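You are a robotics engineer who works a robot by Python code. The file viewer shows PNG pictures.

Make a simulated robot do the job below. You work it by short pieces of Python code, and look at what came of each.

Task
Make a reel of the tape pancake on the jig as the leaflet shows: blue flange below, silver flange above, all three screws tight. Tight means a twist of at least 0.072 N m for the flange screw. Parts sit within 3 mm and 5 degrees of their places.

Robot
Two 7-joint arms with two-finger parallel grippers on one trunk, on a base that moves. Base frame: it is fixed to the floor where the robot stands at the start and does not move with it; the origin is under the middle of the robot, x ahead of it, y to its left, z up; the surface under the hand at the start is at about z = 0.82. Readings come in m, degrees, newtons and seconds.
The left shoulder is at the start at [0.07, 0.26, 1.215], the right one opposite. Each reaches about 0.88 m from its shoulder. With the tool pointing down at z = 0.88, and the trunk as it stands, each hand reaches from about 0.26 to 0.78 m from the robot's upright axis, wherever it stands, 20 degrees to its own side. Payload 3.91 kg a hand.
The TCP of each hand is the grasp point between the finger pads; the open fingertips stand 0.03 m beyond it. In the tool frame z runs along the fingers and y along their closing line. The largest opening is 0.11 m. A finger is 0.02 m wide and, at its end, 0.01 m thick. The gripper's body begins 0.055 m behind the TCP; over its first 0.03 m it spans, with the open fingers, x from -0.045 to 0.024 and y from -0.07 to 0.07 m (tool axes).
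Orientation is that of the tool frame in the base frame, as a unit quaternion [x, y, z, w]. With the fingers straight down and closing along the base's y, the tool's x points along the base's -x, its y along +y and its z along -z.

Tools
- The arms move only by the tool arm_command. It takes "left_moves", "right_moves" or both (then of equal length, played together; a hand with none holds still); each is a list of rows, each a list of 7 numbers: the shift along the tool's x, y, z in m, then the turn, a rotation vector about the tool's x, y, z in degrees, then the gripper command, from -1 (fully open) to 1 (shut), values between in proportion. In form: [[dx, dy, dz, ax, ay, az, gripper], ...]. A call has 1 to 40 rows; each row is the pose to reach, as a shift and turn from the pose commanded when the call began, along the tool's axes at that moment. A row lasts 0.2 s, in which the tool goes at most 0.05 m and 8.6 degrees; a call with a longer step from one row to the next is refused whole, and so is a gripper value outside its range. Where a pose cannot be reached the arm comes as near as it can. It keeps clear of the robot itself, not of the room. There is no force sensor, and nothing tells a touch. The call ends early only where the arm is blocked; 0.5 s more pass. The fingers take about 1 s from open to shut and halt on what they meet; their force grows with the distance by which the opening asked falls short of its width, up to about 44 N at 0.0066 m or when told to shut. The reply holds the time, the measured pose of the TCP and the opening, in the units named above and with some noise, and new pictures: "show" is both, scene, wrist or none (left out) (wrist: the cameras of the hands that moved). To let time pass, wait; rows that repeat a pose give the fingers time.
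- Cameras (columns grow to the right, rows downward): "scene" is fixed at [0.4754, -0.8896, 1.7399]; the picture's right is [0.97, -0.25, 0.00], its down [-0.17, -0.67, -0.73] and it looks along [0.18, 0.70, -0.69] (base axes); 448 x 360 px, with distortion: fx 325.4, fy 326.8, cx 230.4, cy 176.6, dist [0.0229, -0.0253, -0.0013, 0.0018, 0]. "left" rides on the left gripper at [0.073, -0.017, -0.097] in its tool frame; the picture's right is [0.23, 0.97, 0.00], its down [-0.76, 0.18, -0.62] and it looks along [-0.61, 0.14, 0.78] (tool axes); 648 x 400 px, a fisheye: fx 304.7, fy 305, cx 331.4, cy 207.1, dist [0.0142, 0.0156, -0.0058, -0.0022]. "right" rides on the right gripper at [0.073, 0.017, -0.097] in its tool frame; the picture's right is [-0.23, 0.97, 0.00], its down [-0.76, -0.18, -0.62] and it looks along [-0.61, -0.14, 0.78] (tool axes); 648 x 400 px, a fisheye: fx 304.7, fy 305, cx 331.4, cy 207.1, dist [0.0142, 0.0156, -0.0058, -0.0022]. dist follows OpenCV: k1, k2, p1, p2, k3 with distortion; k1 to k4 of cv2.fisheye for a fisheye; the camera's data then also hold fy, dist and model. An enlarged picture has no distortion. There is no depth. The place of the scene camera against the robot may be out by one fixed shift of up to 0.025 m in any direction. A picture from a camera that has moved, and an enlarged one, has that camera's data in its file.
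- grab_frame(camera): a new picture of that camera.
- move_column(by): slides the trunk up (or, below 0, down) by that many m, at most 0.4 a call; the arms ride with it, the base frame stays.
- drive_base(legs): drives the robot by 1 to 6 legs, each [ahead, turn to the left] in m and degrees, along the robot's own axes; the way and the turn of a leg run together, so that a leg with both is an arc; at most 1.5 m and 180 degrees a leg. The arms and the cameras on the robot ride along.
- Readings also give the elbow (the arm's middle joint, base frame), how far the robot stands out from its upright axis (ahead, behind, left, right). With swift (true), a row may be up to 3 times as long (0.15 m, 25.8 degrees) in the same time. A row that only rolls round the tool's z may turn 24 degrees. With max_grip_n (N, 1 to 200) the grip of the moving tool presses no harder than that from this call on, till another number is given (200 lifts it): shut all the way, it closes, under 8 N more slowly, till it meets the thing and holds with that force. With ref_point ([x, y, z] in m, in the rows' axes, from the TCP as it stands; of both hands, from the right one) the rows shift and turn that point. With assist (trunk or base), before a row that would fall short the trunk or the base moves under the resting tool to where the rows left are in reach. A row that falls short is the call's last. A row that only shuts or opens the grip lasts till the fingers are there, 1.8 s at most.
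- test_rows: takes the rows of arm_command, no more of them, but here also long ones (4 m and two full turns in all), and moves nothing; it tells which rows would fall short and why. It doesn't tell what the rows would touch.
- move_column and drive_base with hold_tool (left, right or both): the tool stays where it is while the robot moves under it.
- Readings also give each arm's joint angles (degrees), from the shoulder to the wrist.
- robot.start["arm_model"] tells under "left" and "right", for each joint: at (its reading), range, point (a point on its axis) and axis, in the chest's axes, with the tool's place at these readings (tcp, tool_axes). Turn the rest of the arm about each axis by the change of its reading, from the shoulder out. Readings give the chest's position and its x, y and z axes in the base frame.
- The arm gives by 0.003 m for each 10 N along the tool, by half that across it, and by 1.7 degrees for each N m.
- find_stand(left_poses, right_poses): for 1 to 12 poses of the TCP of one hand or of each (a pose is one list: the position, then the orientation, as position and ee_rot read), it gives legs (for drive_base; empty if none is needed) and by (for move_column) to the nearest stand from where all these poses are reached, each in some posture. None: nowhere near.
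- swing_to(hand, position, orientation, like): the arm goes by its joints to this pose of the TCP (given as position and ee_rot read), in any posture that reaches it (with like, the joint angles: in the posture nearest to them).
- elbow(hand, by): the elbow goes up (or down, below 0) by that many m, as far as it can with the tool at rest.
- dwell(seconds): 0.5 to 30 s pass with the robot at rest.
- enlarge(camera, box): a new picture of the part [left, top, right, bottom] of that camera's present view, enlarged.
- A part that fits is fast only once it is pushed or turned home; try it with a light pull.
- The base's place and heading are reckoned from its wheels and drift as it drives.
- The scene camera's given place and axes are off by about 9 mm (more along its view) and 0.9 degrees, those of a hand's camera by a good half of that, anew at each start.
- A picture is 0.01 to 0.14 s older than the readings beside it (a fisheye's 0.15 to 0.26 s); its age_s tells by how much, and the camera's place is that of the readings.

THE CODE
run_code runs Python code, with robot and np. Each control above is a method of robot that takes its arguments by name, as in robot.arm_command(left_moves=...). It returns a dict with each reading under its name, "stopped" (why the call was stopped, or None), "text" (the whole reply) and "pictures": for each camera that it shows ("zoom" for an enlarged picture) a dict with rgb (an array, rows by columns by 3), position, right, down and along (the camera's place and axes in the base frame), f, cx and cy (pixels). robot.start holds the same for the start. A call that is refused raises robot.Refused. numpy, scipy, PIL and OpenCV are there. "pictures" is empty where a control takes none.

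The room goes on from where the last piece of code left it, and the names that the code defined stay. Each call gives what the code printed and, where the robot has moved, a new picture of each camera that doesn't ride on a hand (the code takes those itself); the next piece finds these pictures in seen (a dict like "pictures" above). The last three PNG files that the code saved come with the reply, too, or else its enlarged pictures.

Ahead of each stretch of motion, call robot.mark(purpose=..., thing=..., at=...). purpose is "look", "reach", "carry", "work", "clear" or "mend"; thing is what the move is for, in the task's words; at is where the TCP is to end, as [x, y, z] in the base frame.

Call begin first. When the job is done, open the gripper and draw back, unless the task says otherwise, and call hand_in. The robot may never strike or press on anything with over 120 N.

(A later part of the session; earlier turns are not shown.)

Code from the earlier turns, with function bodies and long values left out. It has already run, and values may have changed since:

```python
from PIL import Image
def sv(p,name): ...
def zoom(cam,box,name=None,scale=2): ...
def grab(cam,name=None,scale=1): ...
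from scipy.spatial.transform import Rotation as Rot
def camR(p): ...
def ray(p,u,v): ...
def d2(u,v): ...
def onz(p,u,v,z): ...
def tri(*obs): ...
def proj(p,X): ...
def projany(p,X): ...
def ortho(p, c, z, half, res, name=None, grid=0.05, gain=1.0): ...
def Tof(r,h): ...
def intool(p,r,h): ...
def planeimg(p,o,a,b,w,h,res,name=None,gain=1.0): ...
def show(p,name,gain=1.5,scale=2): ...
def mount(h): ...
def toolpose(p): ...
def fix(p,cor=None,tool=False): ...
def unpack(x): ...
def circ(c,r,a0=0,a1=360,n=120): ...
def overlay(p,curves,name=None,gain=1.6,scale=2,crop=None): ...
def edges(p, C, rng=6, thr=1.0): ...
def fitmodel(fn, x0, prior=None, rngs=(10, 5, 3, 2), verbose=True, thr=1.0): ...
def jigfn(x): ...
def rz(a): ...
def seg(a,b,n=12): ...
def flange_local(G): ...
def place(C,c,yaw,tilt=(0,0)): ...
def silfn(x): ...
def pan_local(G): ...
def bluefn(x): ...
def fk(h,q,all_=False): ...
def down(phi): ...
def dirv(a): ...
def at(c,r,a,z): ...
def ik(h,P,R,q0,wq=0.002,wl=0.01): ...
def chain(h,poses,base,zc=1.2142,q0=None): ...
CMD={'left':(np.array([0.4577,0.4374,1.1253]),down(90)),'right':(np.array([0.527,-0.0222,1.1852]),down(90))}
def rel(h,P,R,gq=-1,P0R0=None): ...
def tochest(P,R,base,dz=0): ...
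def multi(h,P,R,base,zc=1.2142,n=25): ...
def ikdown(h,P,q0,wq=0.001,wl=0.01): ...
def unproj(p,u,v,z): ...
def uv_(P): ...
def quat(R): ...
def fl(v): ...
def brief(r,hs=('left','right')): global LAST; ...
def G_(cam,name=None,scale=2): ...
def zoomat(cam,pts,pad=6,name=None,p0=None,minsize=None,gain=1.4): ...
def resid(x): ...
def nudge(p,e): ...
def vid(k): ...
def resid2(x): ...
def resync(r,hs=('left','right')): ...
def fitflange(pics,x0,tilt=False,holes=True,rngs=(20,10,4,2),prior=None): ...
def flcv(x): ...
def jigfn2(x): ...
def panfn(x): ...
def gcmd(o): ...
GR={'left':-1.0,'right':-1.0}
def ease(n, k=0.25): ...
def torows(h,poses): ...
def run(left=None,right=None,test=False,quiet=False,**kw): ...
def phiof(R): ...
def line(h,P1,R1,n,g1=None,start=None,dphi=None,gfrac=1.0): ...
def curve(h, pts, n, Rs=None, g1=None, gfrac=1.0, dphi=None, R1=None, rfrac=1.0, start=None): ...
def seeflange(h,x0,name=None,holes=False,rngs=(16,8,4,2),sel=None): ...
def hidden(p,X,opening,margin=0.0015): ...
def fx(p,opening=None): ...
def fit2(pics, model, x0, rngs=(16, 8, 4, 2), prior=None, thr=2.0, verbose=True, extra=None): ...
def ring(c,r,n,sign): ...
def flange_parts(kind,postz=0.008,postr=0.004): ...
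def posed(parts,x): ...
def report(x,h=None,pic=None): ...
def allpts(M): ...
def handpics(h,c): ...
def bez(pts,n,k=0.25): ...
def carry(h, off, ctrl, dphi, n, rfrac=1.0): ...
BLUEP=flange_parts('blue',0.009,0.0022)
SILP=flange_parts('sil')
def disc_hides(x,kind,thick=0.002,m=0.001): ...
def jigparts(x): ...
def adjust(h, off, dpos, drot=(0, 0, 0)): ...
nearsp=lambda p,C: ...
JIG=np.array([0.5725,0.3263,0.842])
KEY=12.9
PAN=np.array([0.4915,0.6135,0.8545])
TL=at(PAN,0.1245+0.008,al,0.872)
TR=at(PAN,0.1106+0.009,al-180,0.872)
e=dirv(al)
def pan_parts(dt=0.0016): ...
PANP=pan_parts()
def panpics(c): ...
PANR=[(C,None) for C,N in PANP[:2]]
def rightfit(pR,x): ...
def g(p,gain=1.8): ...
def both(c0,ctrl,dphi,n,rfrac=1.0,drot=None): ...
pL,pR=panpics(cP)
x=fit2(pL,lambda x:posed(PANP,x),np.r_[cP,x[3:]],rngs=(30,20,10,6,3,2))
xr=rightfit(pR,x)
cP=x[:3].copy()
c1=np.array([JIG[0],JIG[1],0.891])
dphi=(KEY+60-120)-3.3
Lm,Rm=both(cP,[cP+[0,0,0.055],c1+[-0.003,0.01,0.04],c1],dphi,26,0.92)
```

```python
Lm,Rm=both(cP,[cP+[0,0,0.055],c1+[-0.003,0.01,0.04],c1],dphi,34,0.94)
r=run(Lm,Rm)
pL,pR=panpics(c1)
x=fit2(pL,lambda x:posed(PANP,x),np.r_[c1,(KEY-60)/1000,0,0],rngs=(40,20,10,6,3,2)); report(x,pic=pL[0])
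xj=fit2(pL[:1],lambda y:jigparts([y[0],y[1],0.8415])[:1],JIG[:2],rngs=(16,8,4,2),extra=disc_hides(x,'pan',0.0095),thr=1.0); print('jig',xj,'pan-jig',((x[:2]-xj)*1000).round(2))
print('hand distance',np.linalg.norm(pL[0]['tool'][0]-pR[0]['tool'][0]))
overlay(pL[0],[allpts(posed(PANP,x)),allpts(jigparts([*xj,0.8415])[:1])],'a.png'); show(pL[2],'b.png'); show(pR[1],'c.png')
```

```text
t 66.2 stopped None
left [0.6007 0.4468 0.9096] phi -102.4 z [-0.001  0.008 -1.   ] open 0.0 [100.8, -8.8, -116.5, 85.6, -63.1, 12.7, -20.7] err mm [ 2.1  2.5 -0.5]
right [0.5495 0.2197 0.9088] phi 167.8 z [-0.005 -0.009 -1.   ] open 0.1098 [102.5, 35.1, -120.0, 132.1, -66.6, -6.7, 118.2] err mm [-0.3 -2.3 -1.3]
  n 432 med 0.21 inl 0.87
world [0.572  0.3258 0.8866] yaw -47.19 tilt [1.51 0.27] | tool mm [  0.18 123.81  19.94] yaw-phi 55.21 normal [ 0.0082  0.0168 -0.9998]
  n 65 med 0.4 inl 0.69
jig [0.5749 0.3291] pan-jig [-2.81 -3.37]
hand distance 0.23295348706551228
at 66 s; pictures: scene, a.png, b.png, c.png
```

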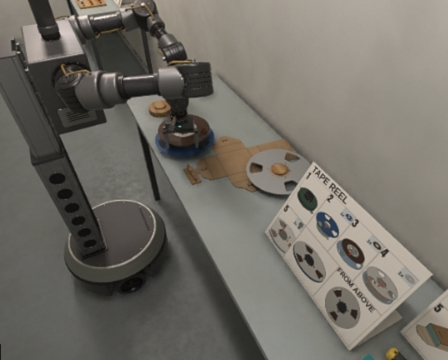

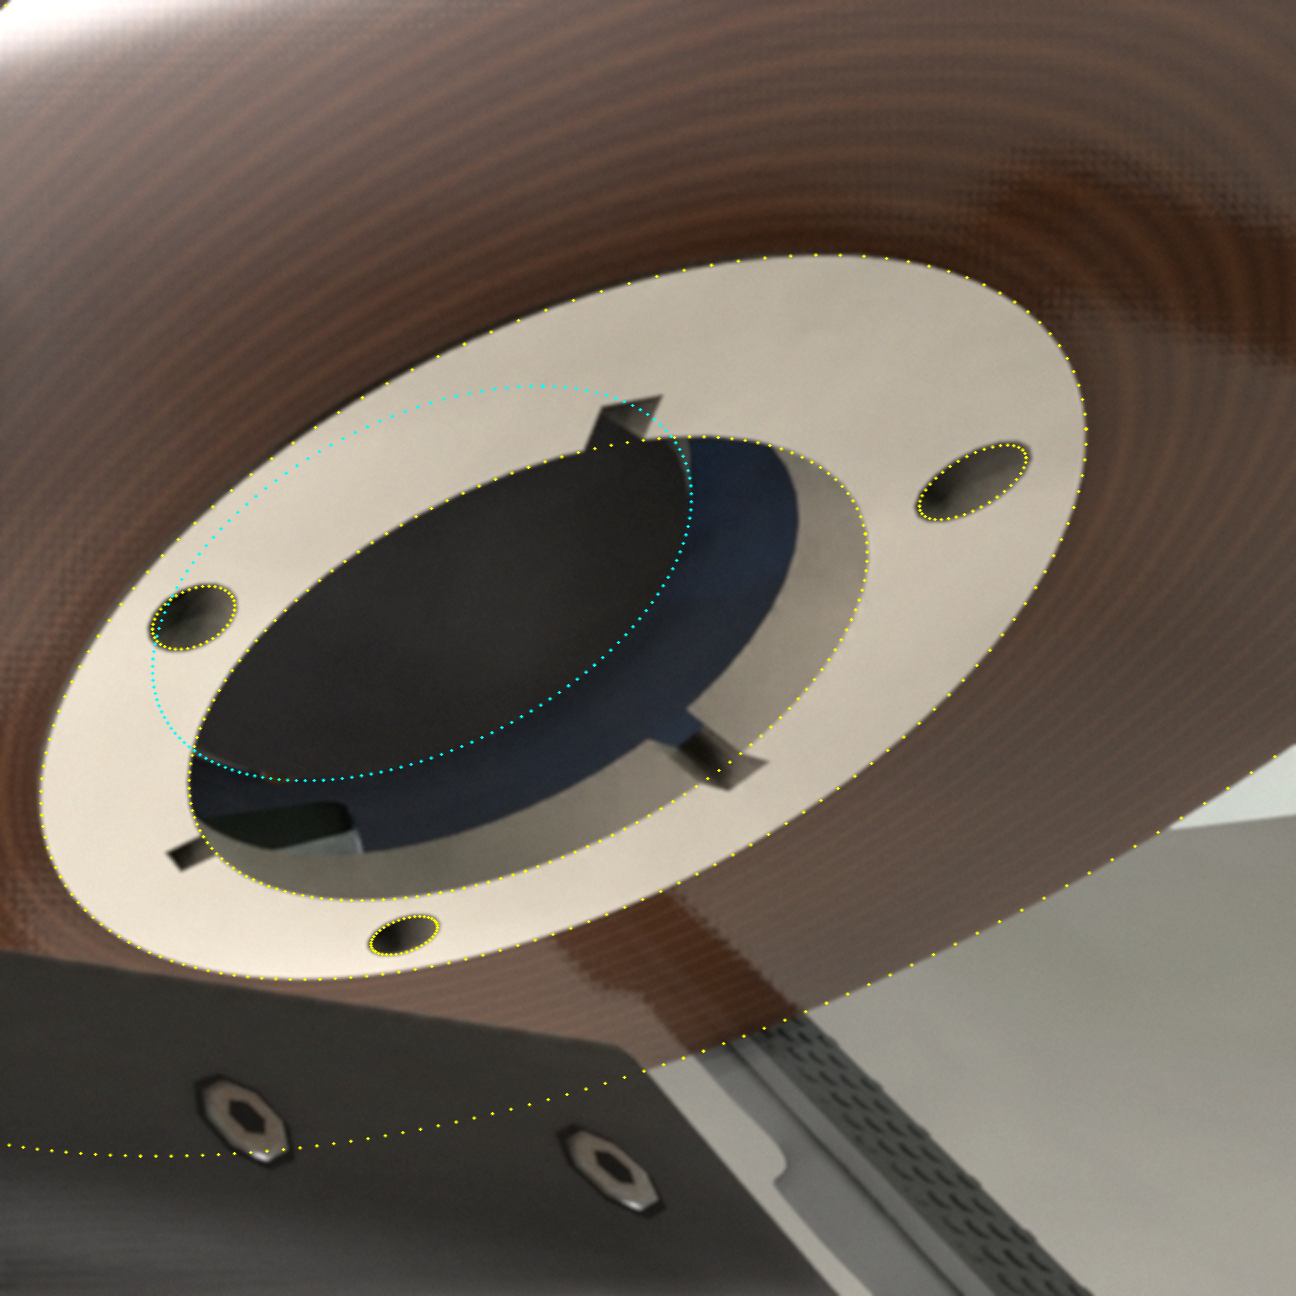

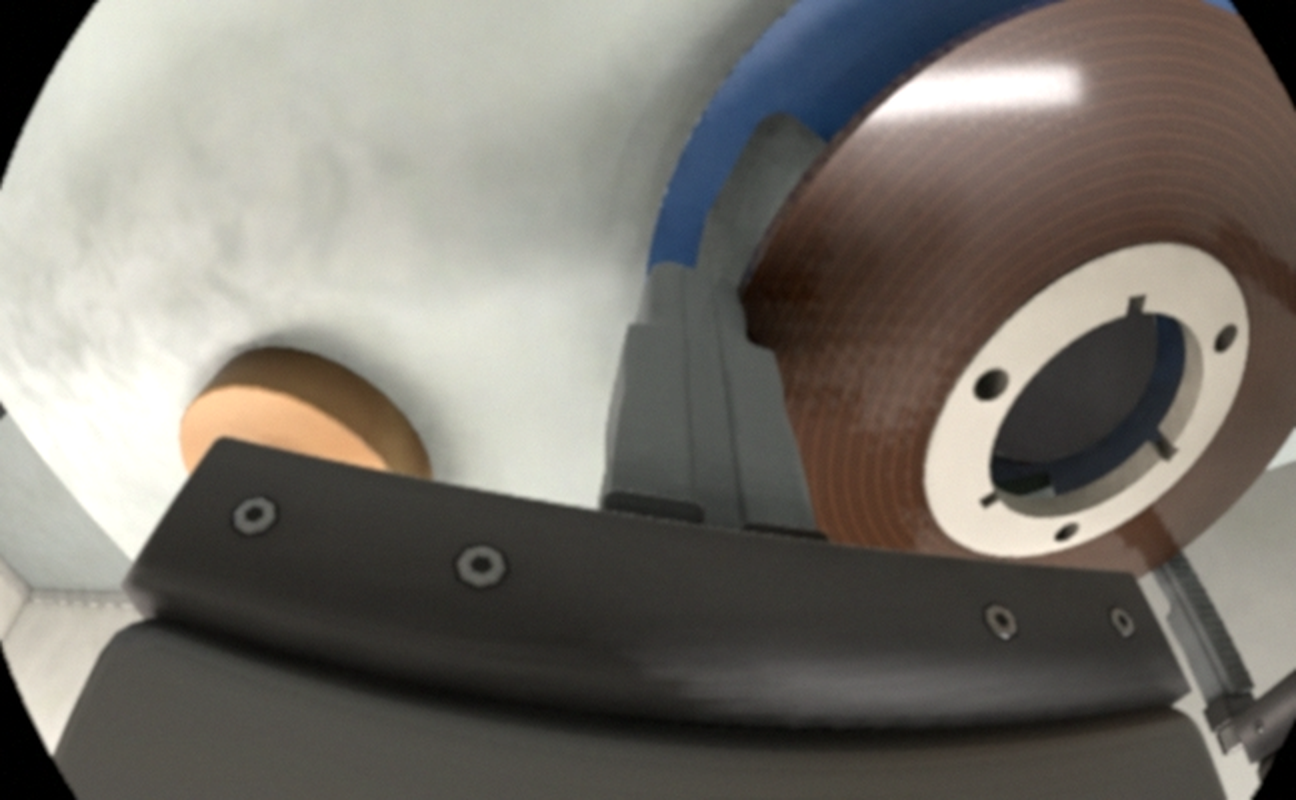

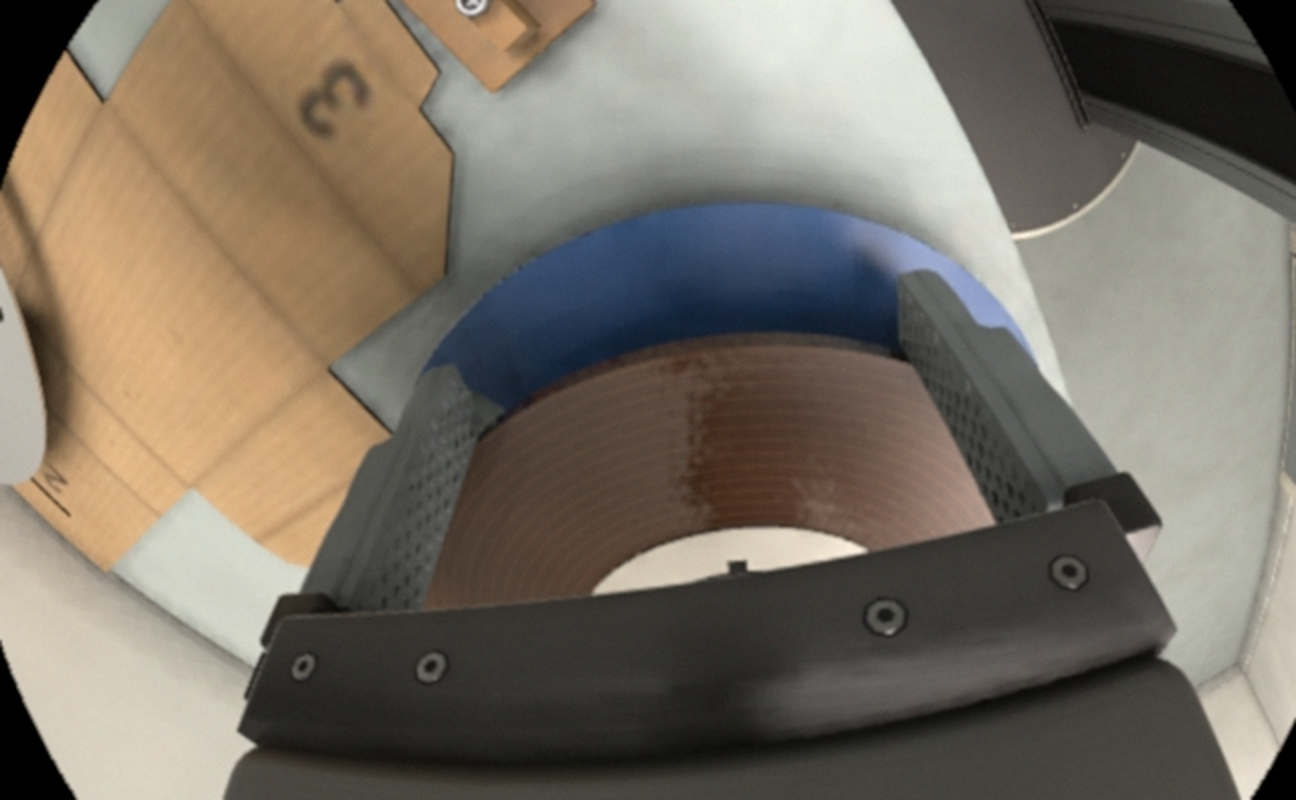

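```python
xP=x.copy()
def under(y):
    y6=np.r_[y[:3],(KEY+60)/1000,y[3:5]]; M=Rot.from_rotvec([y[3],y[4],0]).as_matrix()
    o=posed(BLUEP[:1]+[(C,None) for C,N in BLUEP[2:] if len(C)==20],y6)
    o.append((circ((0,0,0.0253),0.033,n=150)@M.T+y[:3],None)); return o
hid=disc_hides(xP,'pan',0.0095,0.002)
y=fit2(pL,under,[0.573,0.327,0.8445,0,0],rngs=(14,8,4,2),extra=hid,thr=1.5,prior=lambda y:[y[3]/0.01,y[4]/0.01]); print('L: blue',y[:3],np.degrees(y[3:]),'pan-jig',((xP[:3]-y[:3])*1000).round(2))
Image.fromarray(np.hstack([overlay(p,[allpts(under(y))],scale=1,gain=2.2) for p in pL[:2]])).save('a.png')
xr=fit2(pR[:1],lambda y:posed(PANR+[ring((0,0,-0.008),0.115,240,0)],np.r_[y,xP[3:]]),xP[:3],rngs=(5,3,2),thr=1.0); report(np.r_[xr,xP[3:]],pic=pR[0])
yr=fit2(pR,lambda y:[ring(y,0.1335,300,0)],[0.573,0.327,0.8445],rngs=(8,4,2),extra=hid,prior=lambda y:[(y[2]-0.8445)/0.0003]); print('R: blue',yr)
overlay(pR[0],[allpts(posed(PANR+[ring((0,0,-0.008),0.115,240,0)],np.r_[xr,xP[3:]])),circ(yr,0.1335,n=300)],'b.png');
```

```text
n 241 med 0.29 inl 0.85
L: blue [0.5722 0.3251 0.8406] [0.0396 0.0527] pan-jig [-0.14  0.66 46.05]
  n 74 med 0.53 inl 0.57
world [0.5745 0.327  0.8848] yaw -47.19 tilt [1.51 0.27] | tool mm [-111.29    0.79   23.34] yaw-phi 25.00 normal [ 0.0351 -0.0062 -0.9994]
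  n 142 med 0.31 inl 0.82
R: blue [0.5761 0.3262 0.8405]
at 66 s; pictures: a.png, b.png
```

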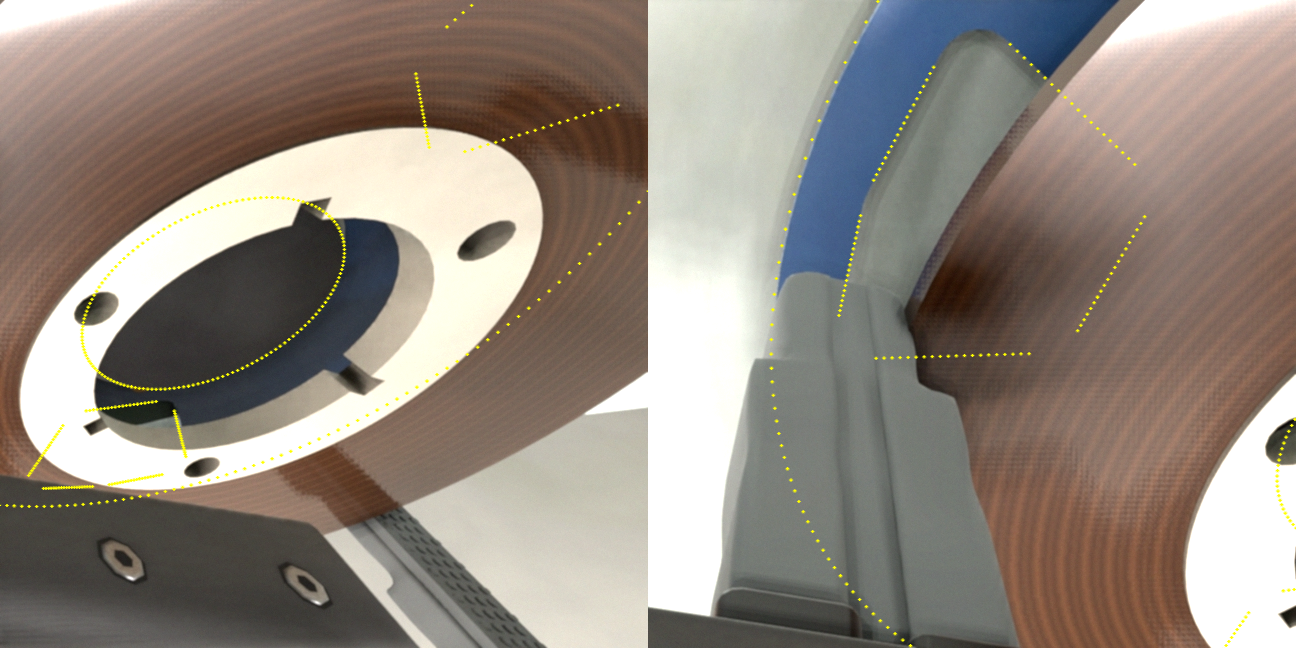

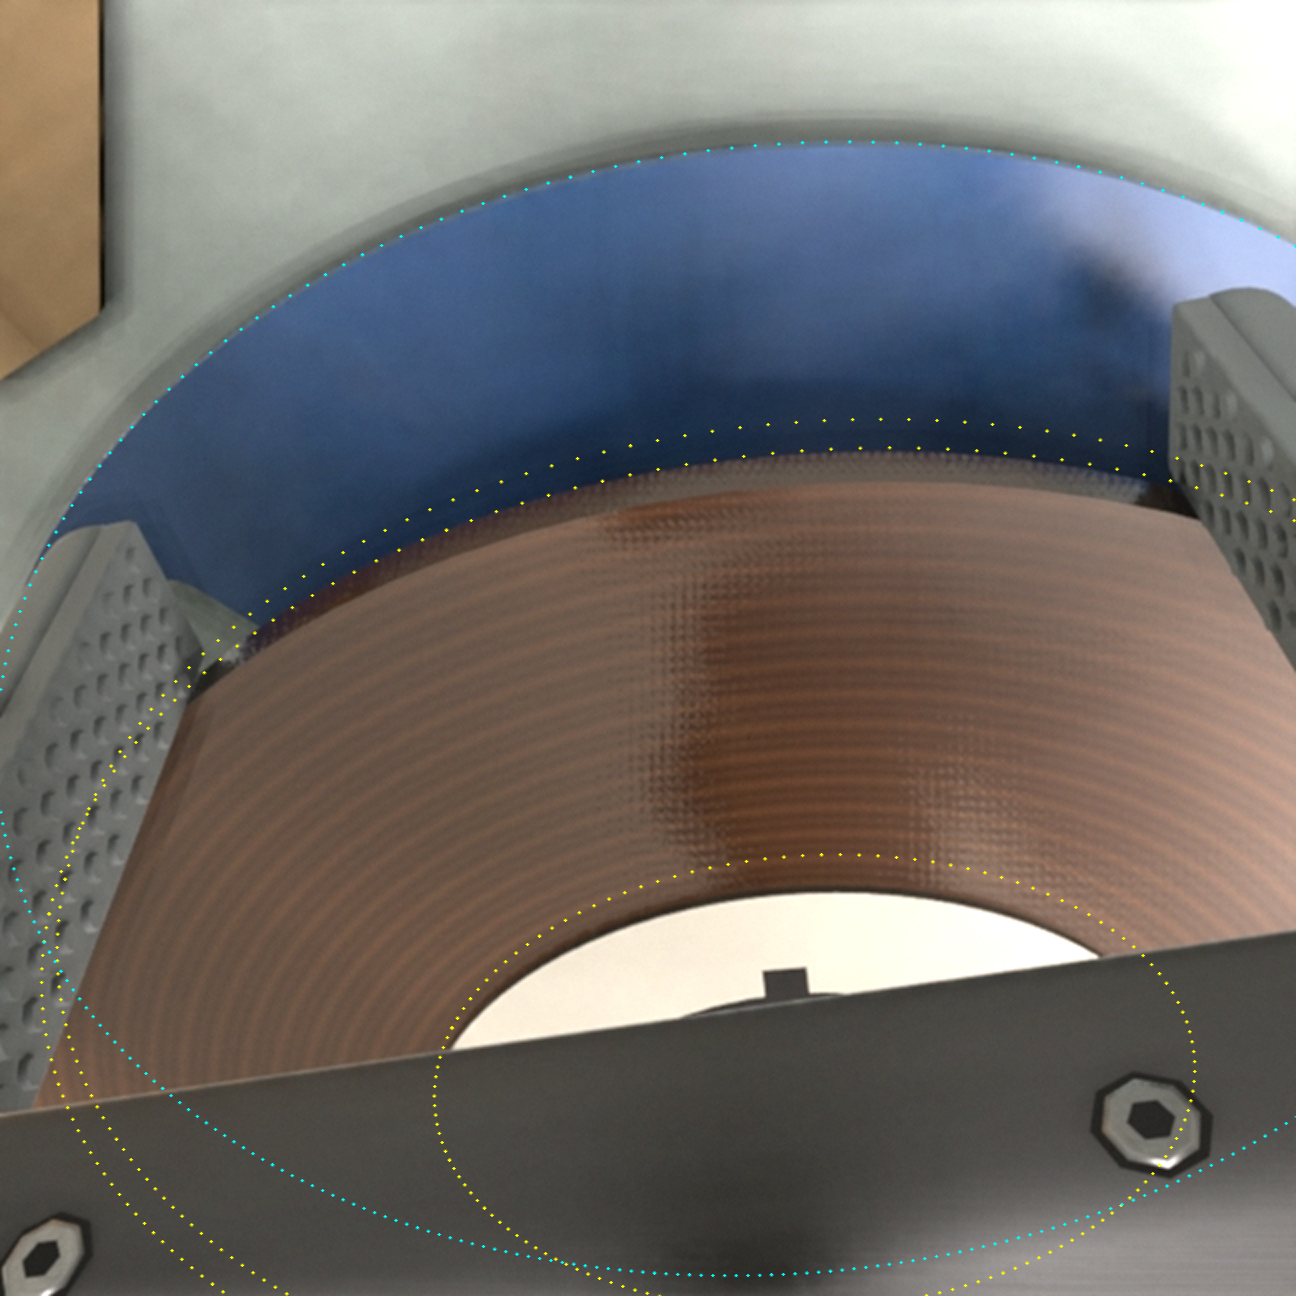

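```python
cP=xP[:3].copy(); c2=cP+[0.0001,-0.0006,-0.0325]
Lm,Rm=both(cP,[c2+[0,0,0.028],c2+[0,0,0.02],c2],0,12,0.35,drot=(-1.5,-0.2,0.1))
r=run(Lm,Rm)
pL,pR=panpics(c2)
show(pL[0],'a.png'); show(pL[2],'b.png'); show(pR[1],'c.png')
x=fit2(pL,lambda x:posed(PANP[:2]+PANP[3:],x),np.r_[c2,(KEY-60)/1000,0,0],rngs=(30,20,10,6,3,2)); report(x,pic=pL[0])
```

```text
t 68.8 stopped None
left [0.6006 0.4468 0.8753] phi -102.5 z [ 0.002 -0.02  -1.   ] open 0.0 [96.7, -8.4, -118.1, 84.1, -60.4, 9.5, -22.3] err mm [2.2 2.4 0.7]
right [0.5495 0.2182 0.8785] phi 167.7 z [ 0.003 -0.039 -0.999] open 0.1098 [98.3, 33.3, -121.3, 129.6, -66.7, -10.6, 117.8] err mm [-0.5 -3.9 -1.7]
  n 290 med 0.21 inl 0.86
world [0.5724 0.3247 0.8572] yaw -47.30 tilt [-0.33 -0.09] | tool mm [ -0.01 123.48  19.74] yaw-phi 55.26 normal [ 0.0037  0.013  -0.9999]
at 69 s; pictures: scene, a.png, b.png, c.png
```

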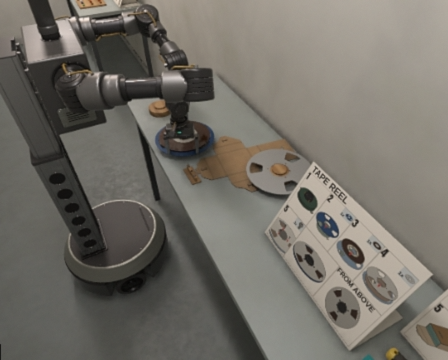

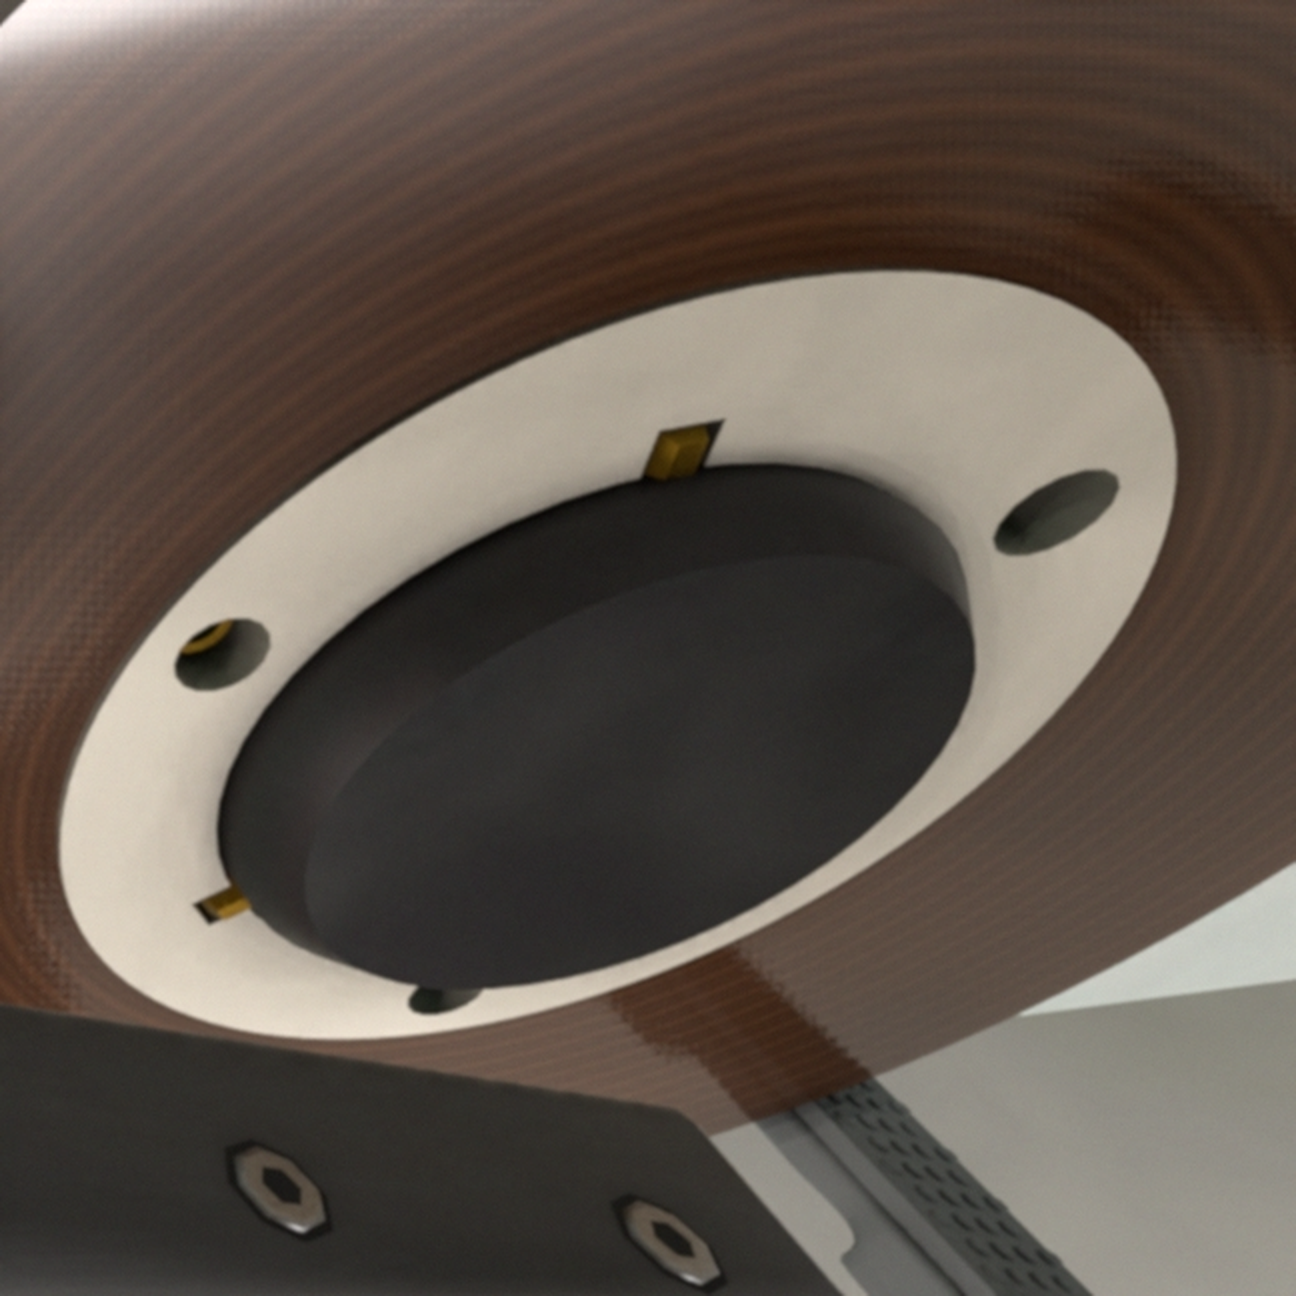

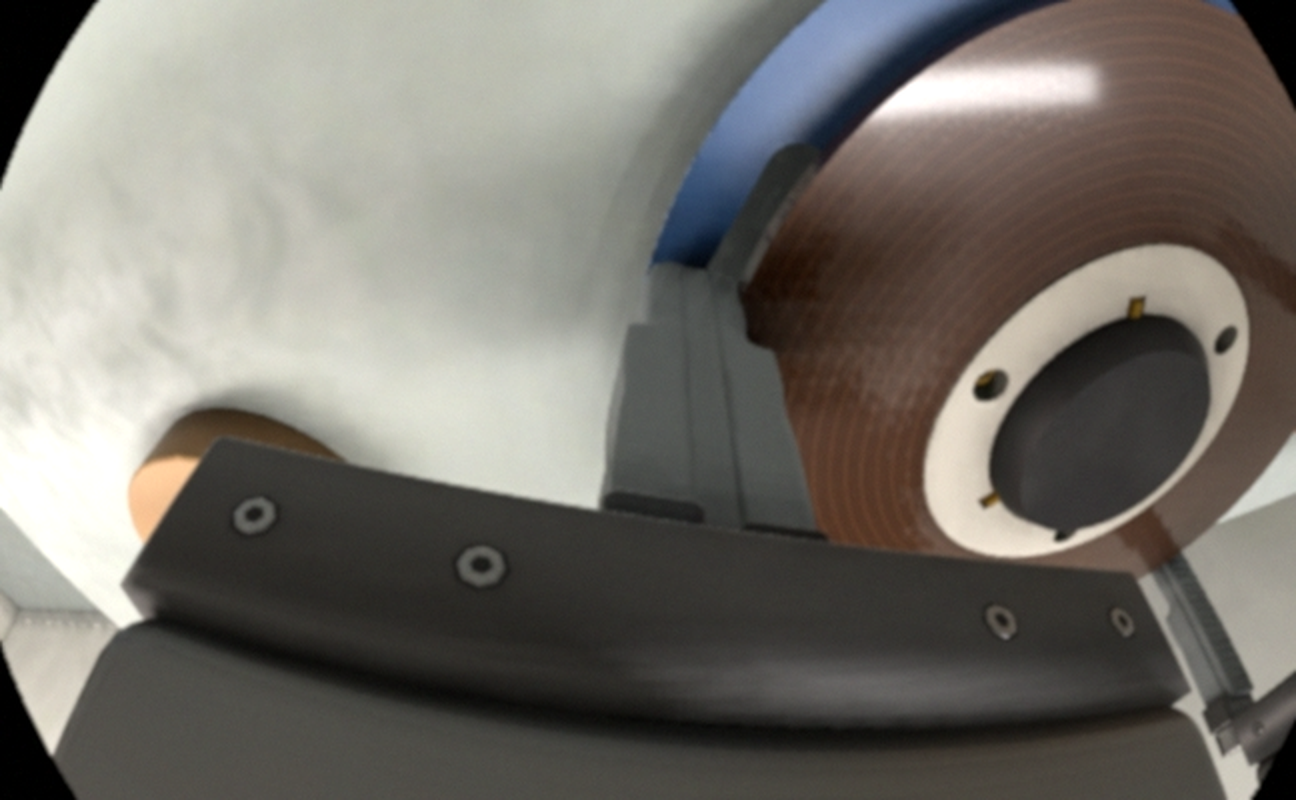

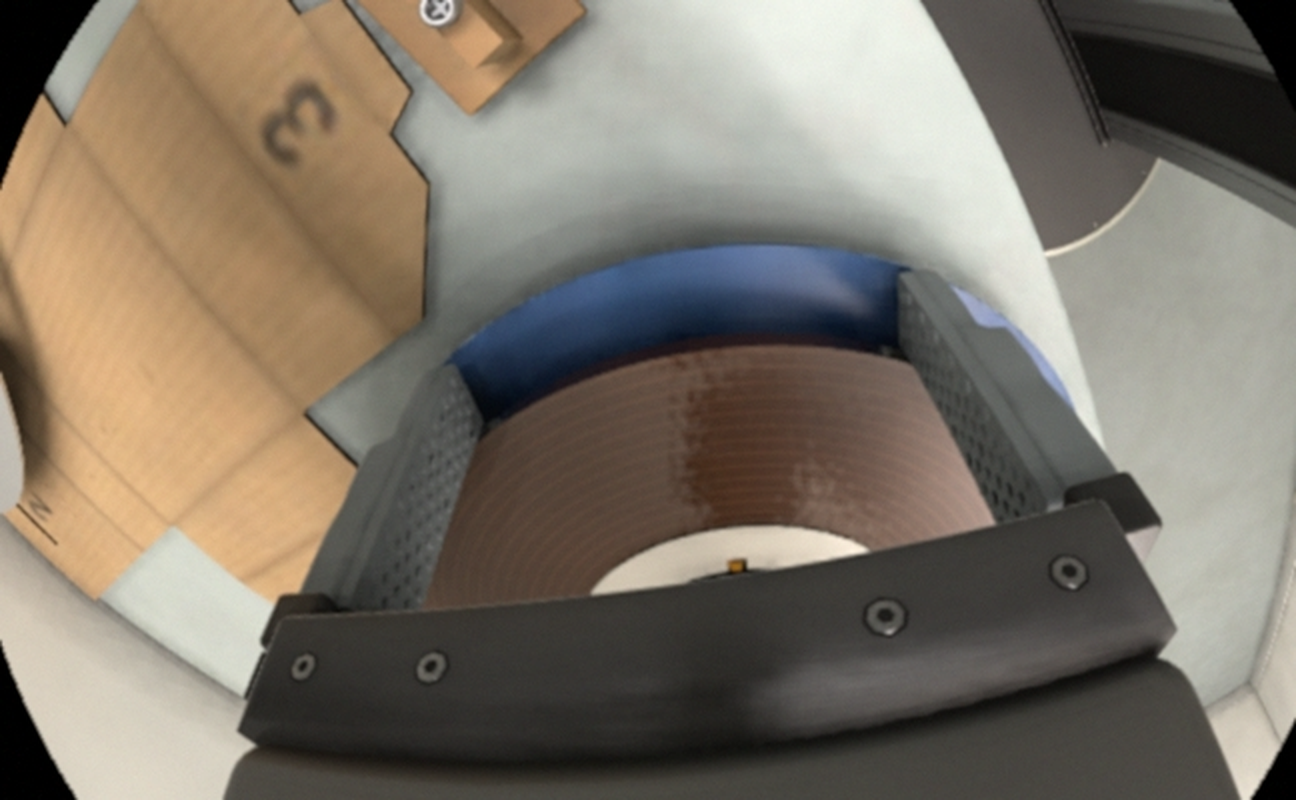

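```python
e=dirv(77.6); PL,RL=CMD['left']; PR,RR=CMD['right']
robot.mark(purpose='clear',thing='tape pancake',at=fl(PL+0.012*e))
r=run(line('left',PL+0.012*e+[0,0,0.001],RL,6),line('right',PR-0.012*e+[0,0,0.001],RR,6))
pL,pR=panpics(c2)
show(pL[0],'a.png')
x=fit2(pL,lambda x:posed(PANP[:2]+PANP[3:],x),np.r_[c2[:2],0.853,(KEY-60)/1000,0,0],rngs=(30,20,10,6,3,2)); report(x,pic=pL[0])
xj=fit2(pL[:1],lambda x:jigparts(x)[:1],JIG,rngs=(24,16,8,4,2),thr=1.0); print('jig',xj,(x[:3]-xj)*1000)
```

```text
t 70.4 stopped None
left [0.6009 0.4551 0.8757] phi -102.6 z [-0.002 -0.032 -0.999] open 0.0 [96.8, -6.9, -118.2, 84.7, -59.9, 9.6, -23.2] err mm [-0.1 -1.   0.1]
right [0.5478 0.2084 0.8795] phi 167.8 z [ 0.004 -0.027 -1.   ] open 0.1098 [98.5, 35.3, -121.5, 130.8, -66.6, -11.4, 116.7] err mm [ 0.4 -1.9 -1.7]
  n 259 med 0.29 inl 0.74
world [0.5729 0.3261 0.8517] yaw -47.44 tilt [0.07 0.09] | tool mm [  0.21 131.02  27.68] yaw-phi 55.22 normal [ 0.0084  0.0308 -0.9995]
  n 139 med 0.22 inl 0.88
jig [0.5727 0.3257 0.8397] [ 0.2321  0.4519 12.0446]
at 70 s; pictures: scene, a.png
```

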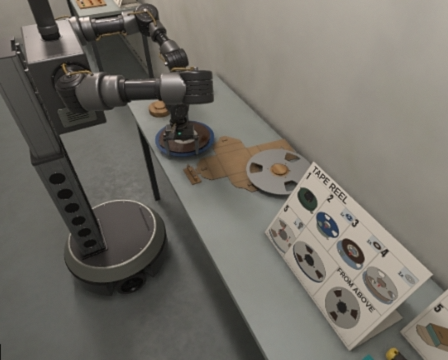

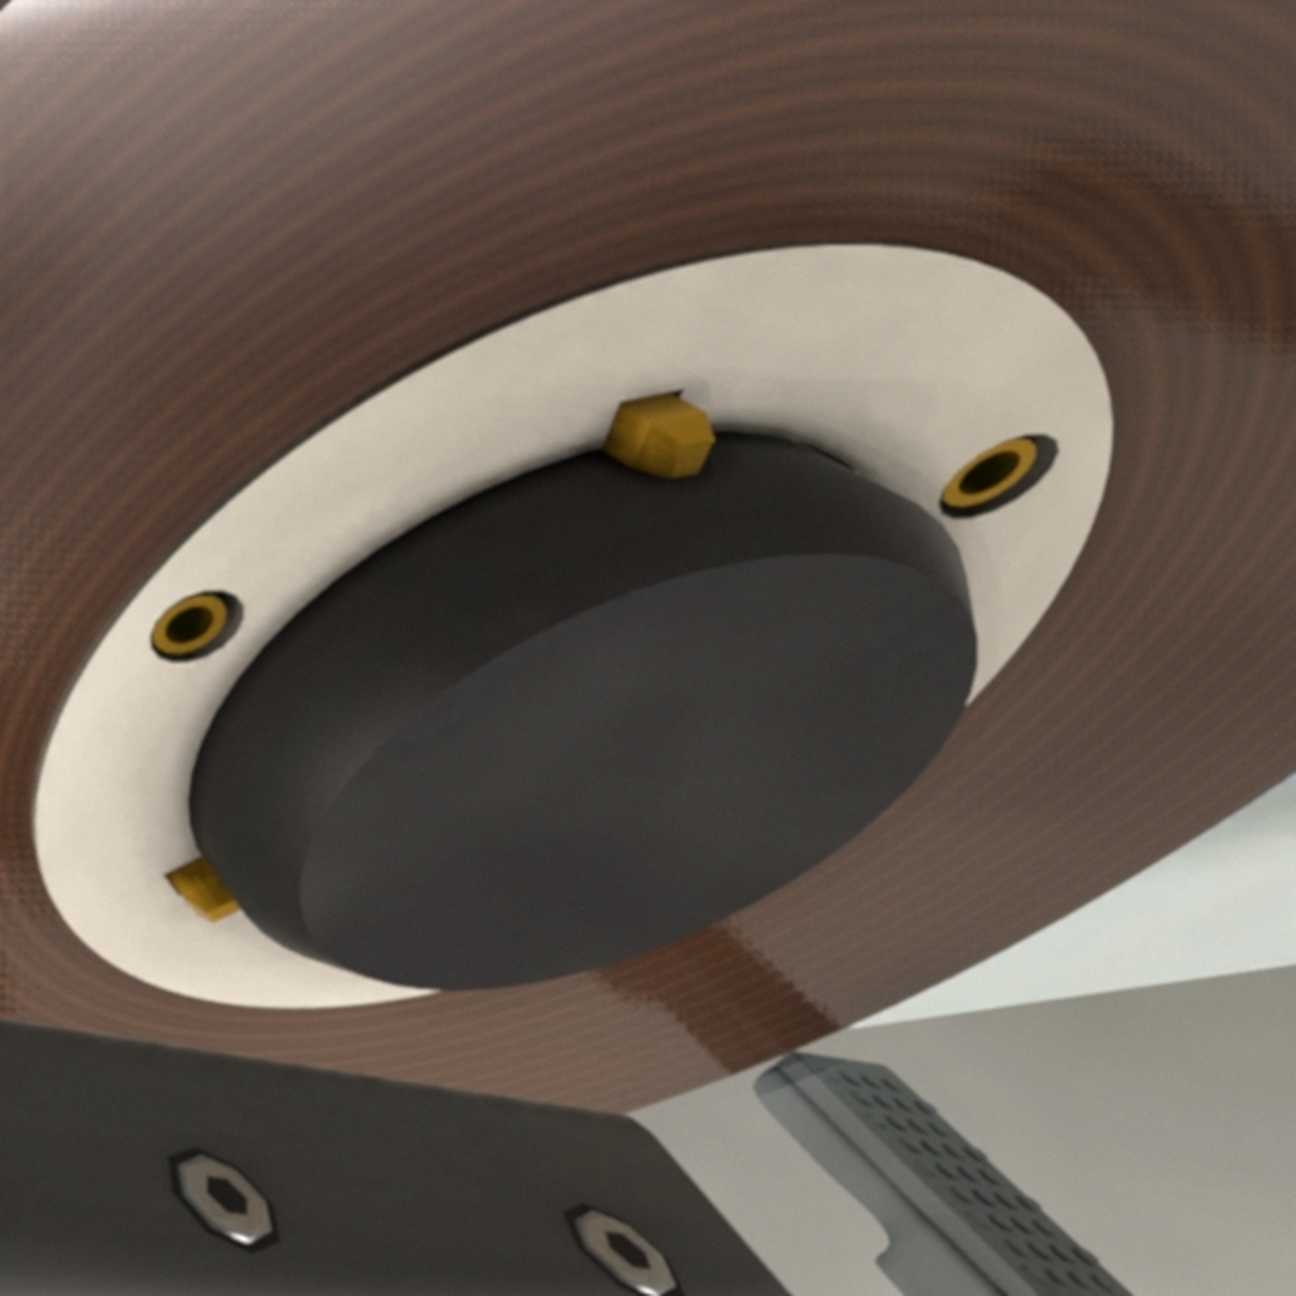

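```python
SIL=np.array([0.906,0.009,0.847]); SLa=157.7
PL,RL=CMD['left']; PR,RR=CMD['right']
TR=at(SIL,.0937,SLa,0.905); TL=at(JIG,0.17,70,0.99)
Rm=curve('right',[PR+[0,-0.005,0.09],TR+[0,0,0.07],TR],16,R1=down(SLa),g1=gcmd(0.02),gfrac=0.8)
Lm=curve('left',[PL+[0,0.005,0.06],TL],16,R1=down(-105))
robot.mark(purpose='reach',thing='silver flange',at=fl(at(SIL,.0937,SLa,0.869)))
r=run(Lm,Rm)
pics=handpics('right',SIL)
x=fit2(pics,lambda x:posed(SILP,x),[*SIL,SLa/1000,0,0],rngs=(40,24,12,6,3,2)); report(x,pic=pics[0])
Image.fromarray(np.hstack([overlay(p,[allpts(posed(SILP,x))],scale=1,gain=1.5) for p in pics[:2]])).save('a.png'); show(pics[2],'b.png',1.2); G_('left','c.png');
```

```text
t 74.1 stopped None
left [0.6311 0.4857 0.9906] phi -105.2 z [ 0.001 -0.004 -1.   ] open 0.0 [109.8, -4.0, -115.0, 84.1, -65.3, 22.2, -29.7] err mm [ 0.5 -0.3  0.6]
right [0.8201 0.0431 0.9037] phi 157.7 z [ 0.001 -0.004 -1.   ] open 0.0204 [99.3, 38.2, -127.9, 59.5, -65.3, 22.1, 59.2] err mm [ 0.8 -1.5 -1.3]
  n 610 med 0.28 inl 0.85
world [0.9097 0.0091 0.8478] yaw 157.94 tilt [ 0.13 -0.17] | tool mm [ -0.82 -95.85  58.14] yaw-phi 0.28 normal [ 0.006   0.0029 -1.    ]
at 74 s; pictures: scene, a.png, b.png, c.png
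```

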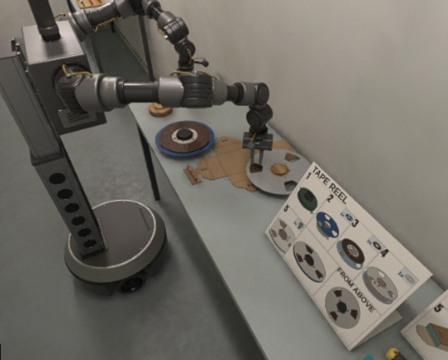

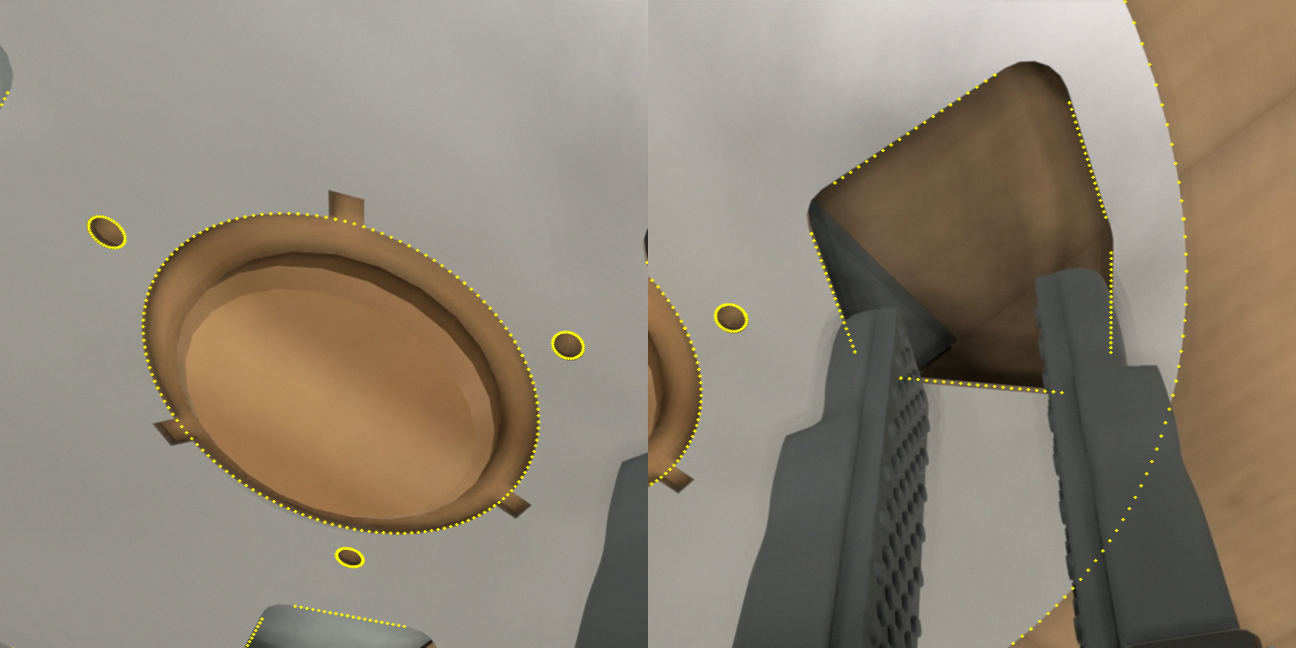

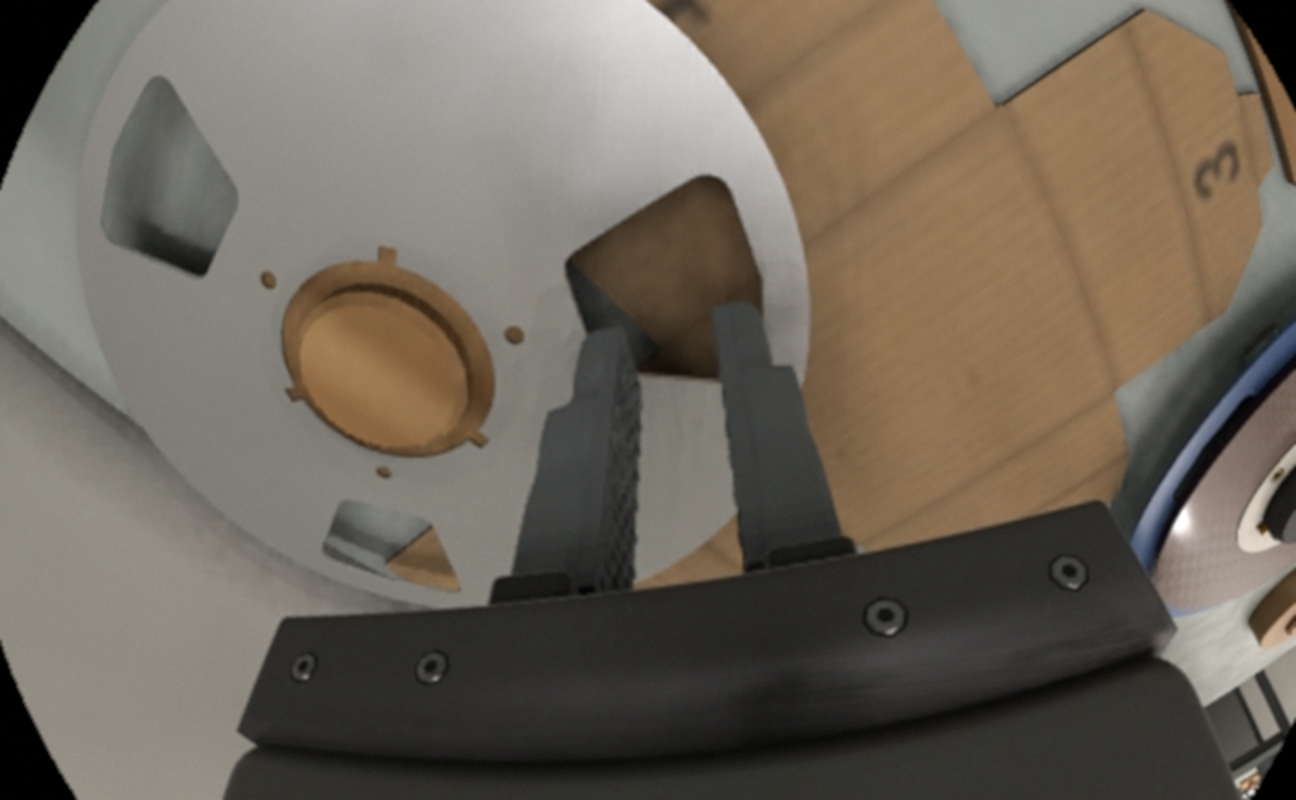

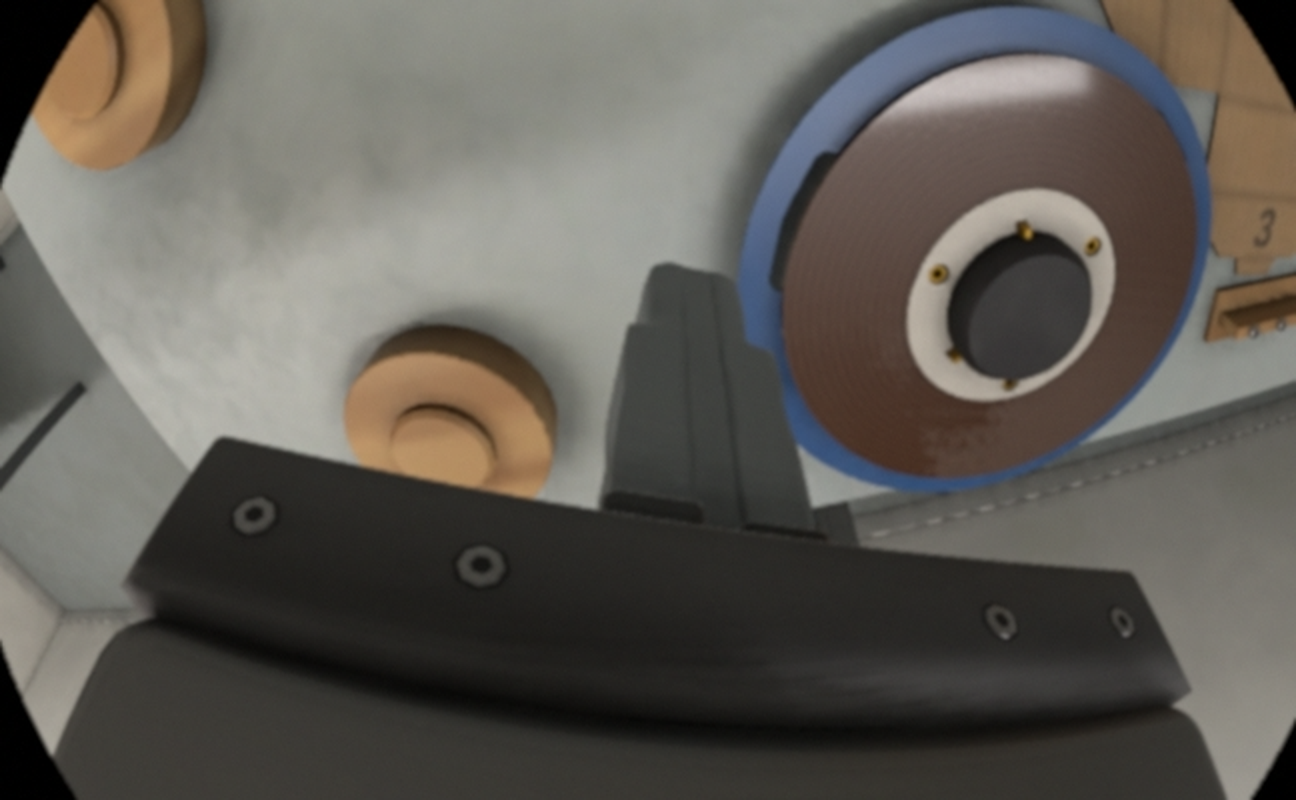

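```python
def delta(h,tp,Pd,Rd):
    # commanded pose that takes the measured tool pose tp to (Pd,Rd)
    P0,R0=CMD[h]; return P0+(np.array(Pd)-tp[0]),Rd@tp[1].T@R0
xS=x.copy(); SIL=x[:3].copy(); SLa=x[3]*1000
p0=G_('left'); hubL=[fx(zoomat('left',circ(JIG+[0,0,0.012],0.06),4,'a.png',p0=p0)),fx(zoomat('left',circ(JIG,0.135),4,p0=p0))]
Pd=at(SIL,0.094,SLa,SIL[2]+0.0215); P1,R1=delta('right',pics[0]['tool'],Pd,down(SLa))
Rm=curve('right',[P1+[0,0,0.02],P1],6,R1=R1,rfrac=0.6); Rm+=[(P1,R1,gcmd(0.05))]
r=run(right=Rm)
pics=handpics('right',SIL)
x=fit2(pics,lambda x:posed(SILP,x),xS,rngs=(20,12,6,3,2)); report(x,pic=pics[0])
Image.fromarray(np.hstack([overlay(p,[allpts(posed(SILP,x))],scale=1,gain=1.5) for p in pics[:2]])).save('b.png')
```

```text
t 81.0 stopped None
right [0.822  0.0447 0.8665] phi 158.2 z [-0.003  0.005 -1.   ] open 0.036 [93.3, 37.6, -124.2, 55.1, -64.1, 20.3, 56.3] err mm [ 1.   0.6 -1.8]
  n 491 med 0.28 inl 0.87
world [0.9102 0.0091 0.8477] yaw 158.25 tilt [ 0.12 -0.07] | tool mm [  0.71 -94.15  19.52] yaw-phi 0.06 normal [-0.0007  0.0046 -1.    ]
at 81 s; pictures: scene, a.png, b.png
```

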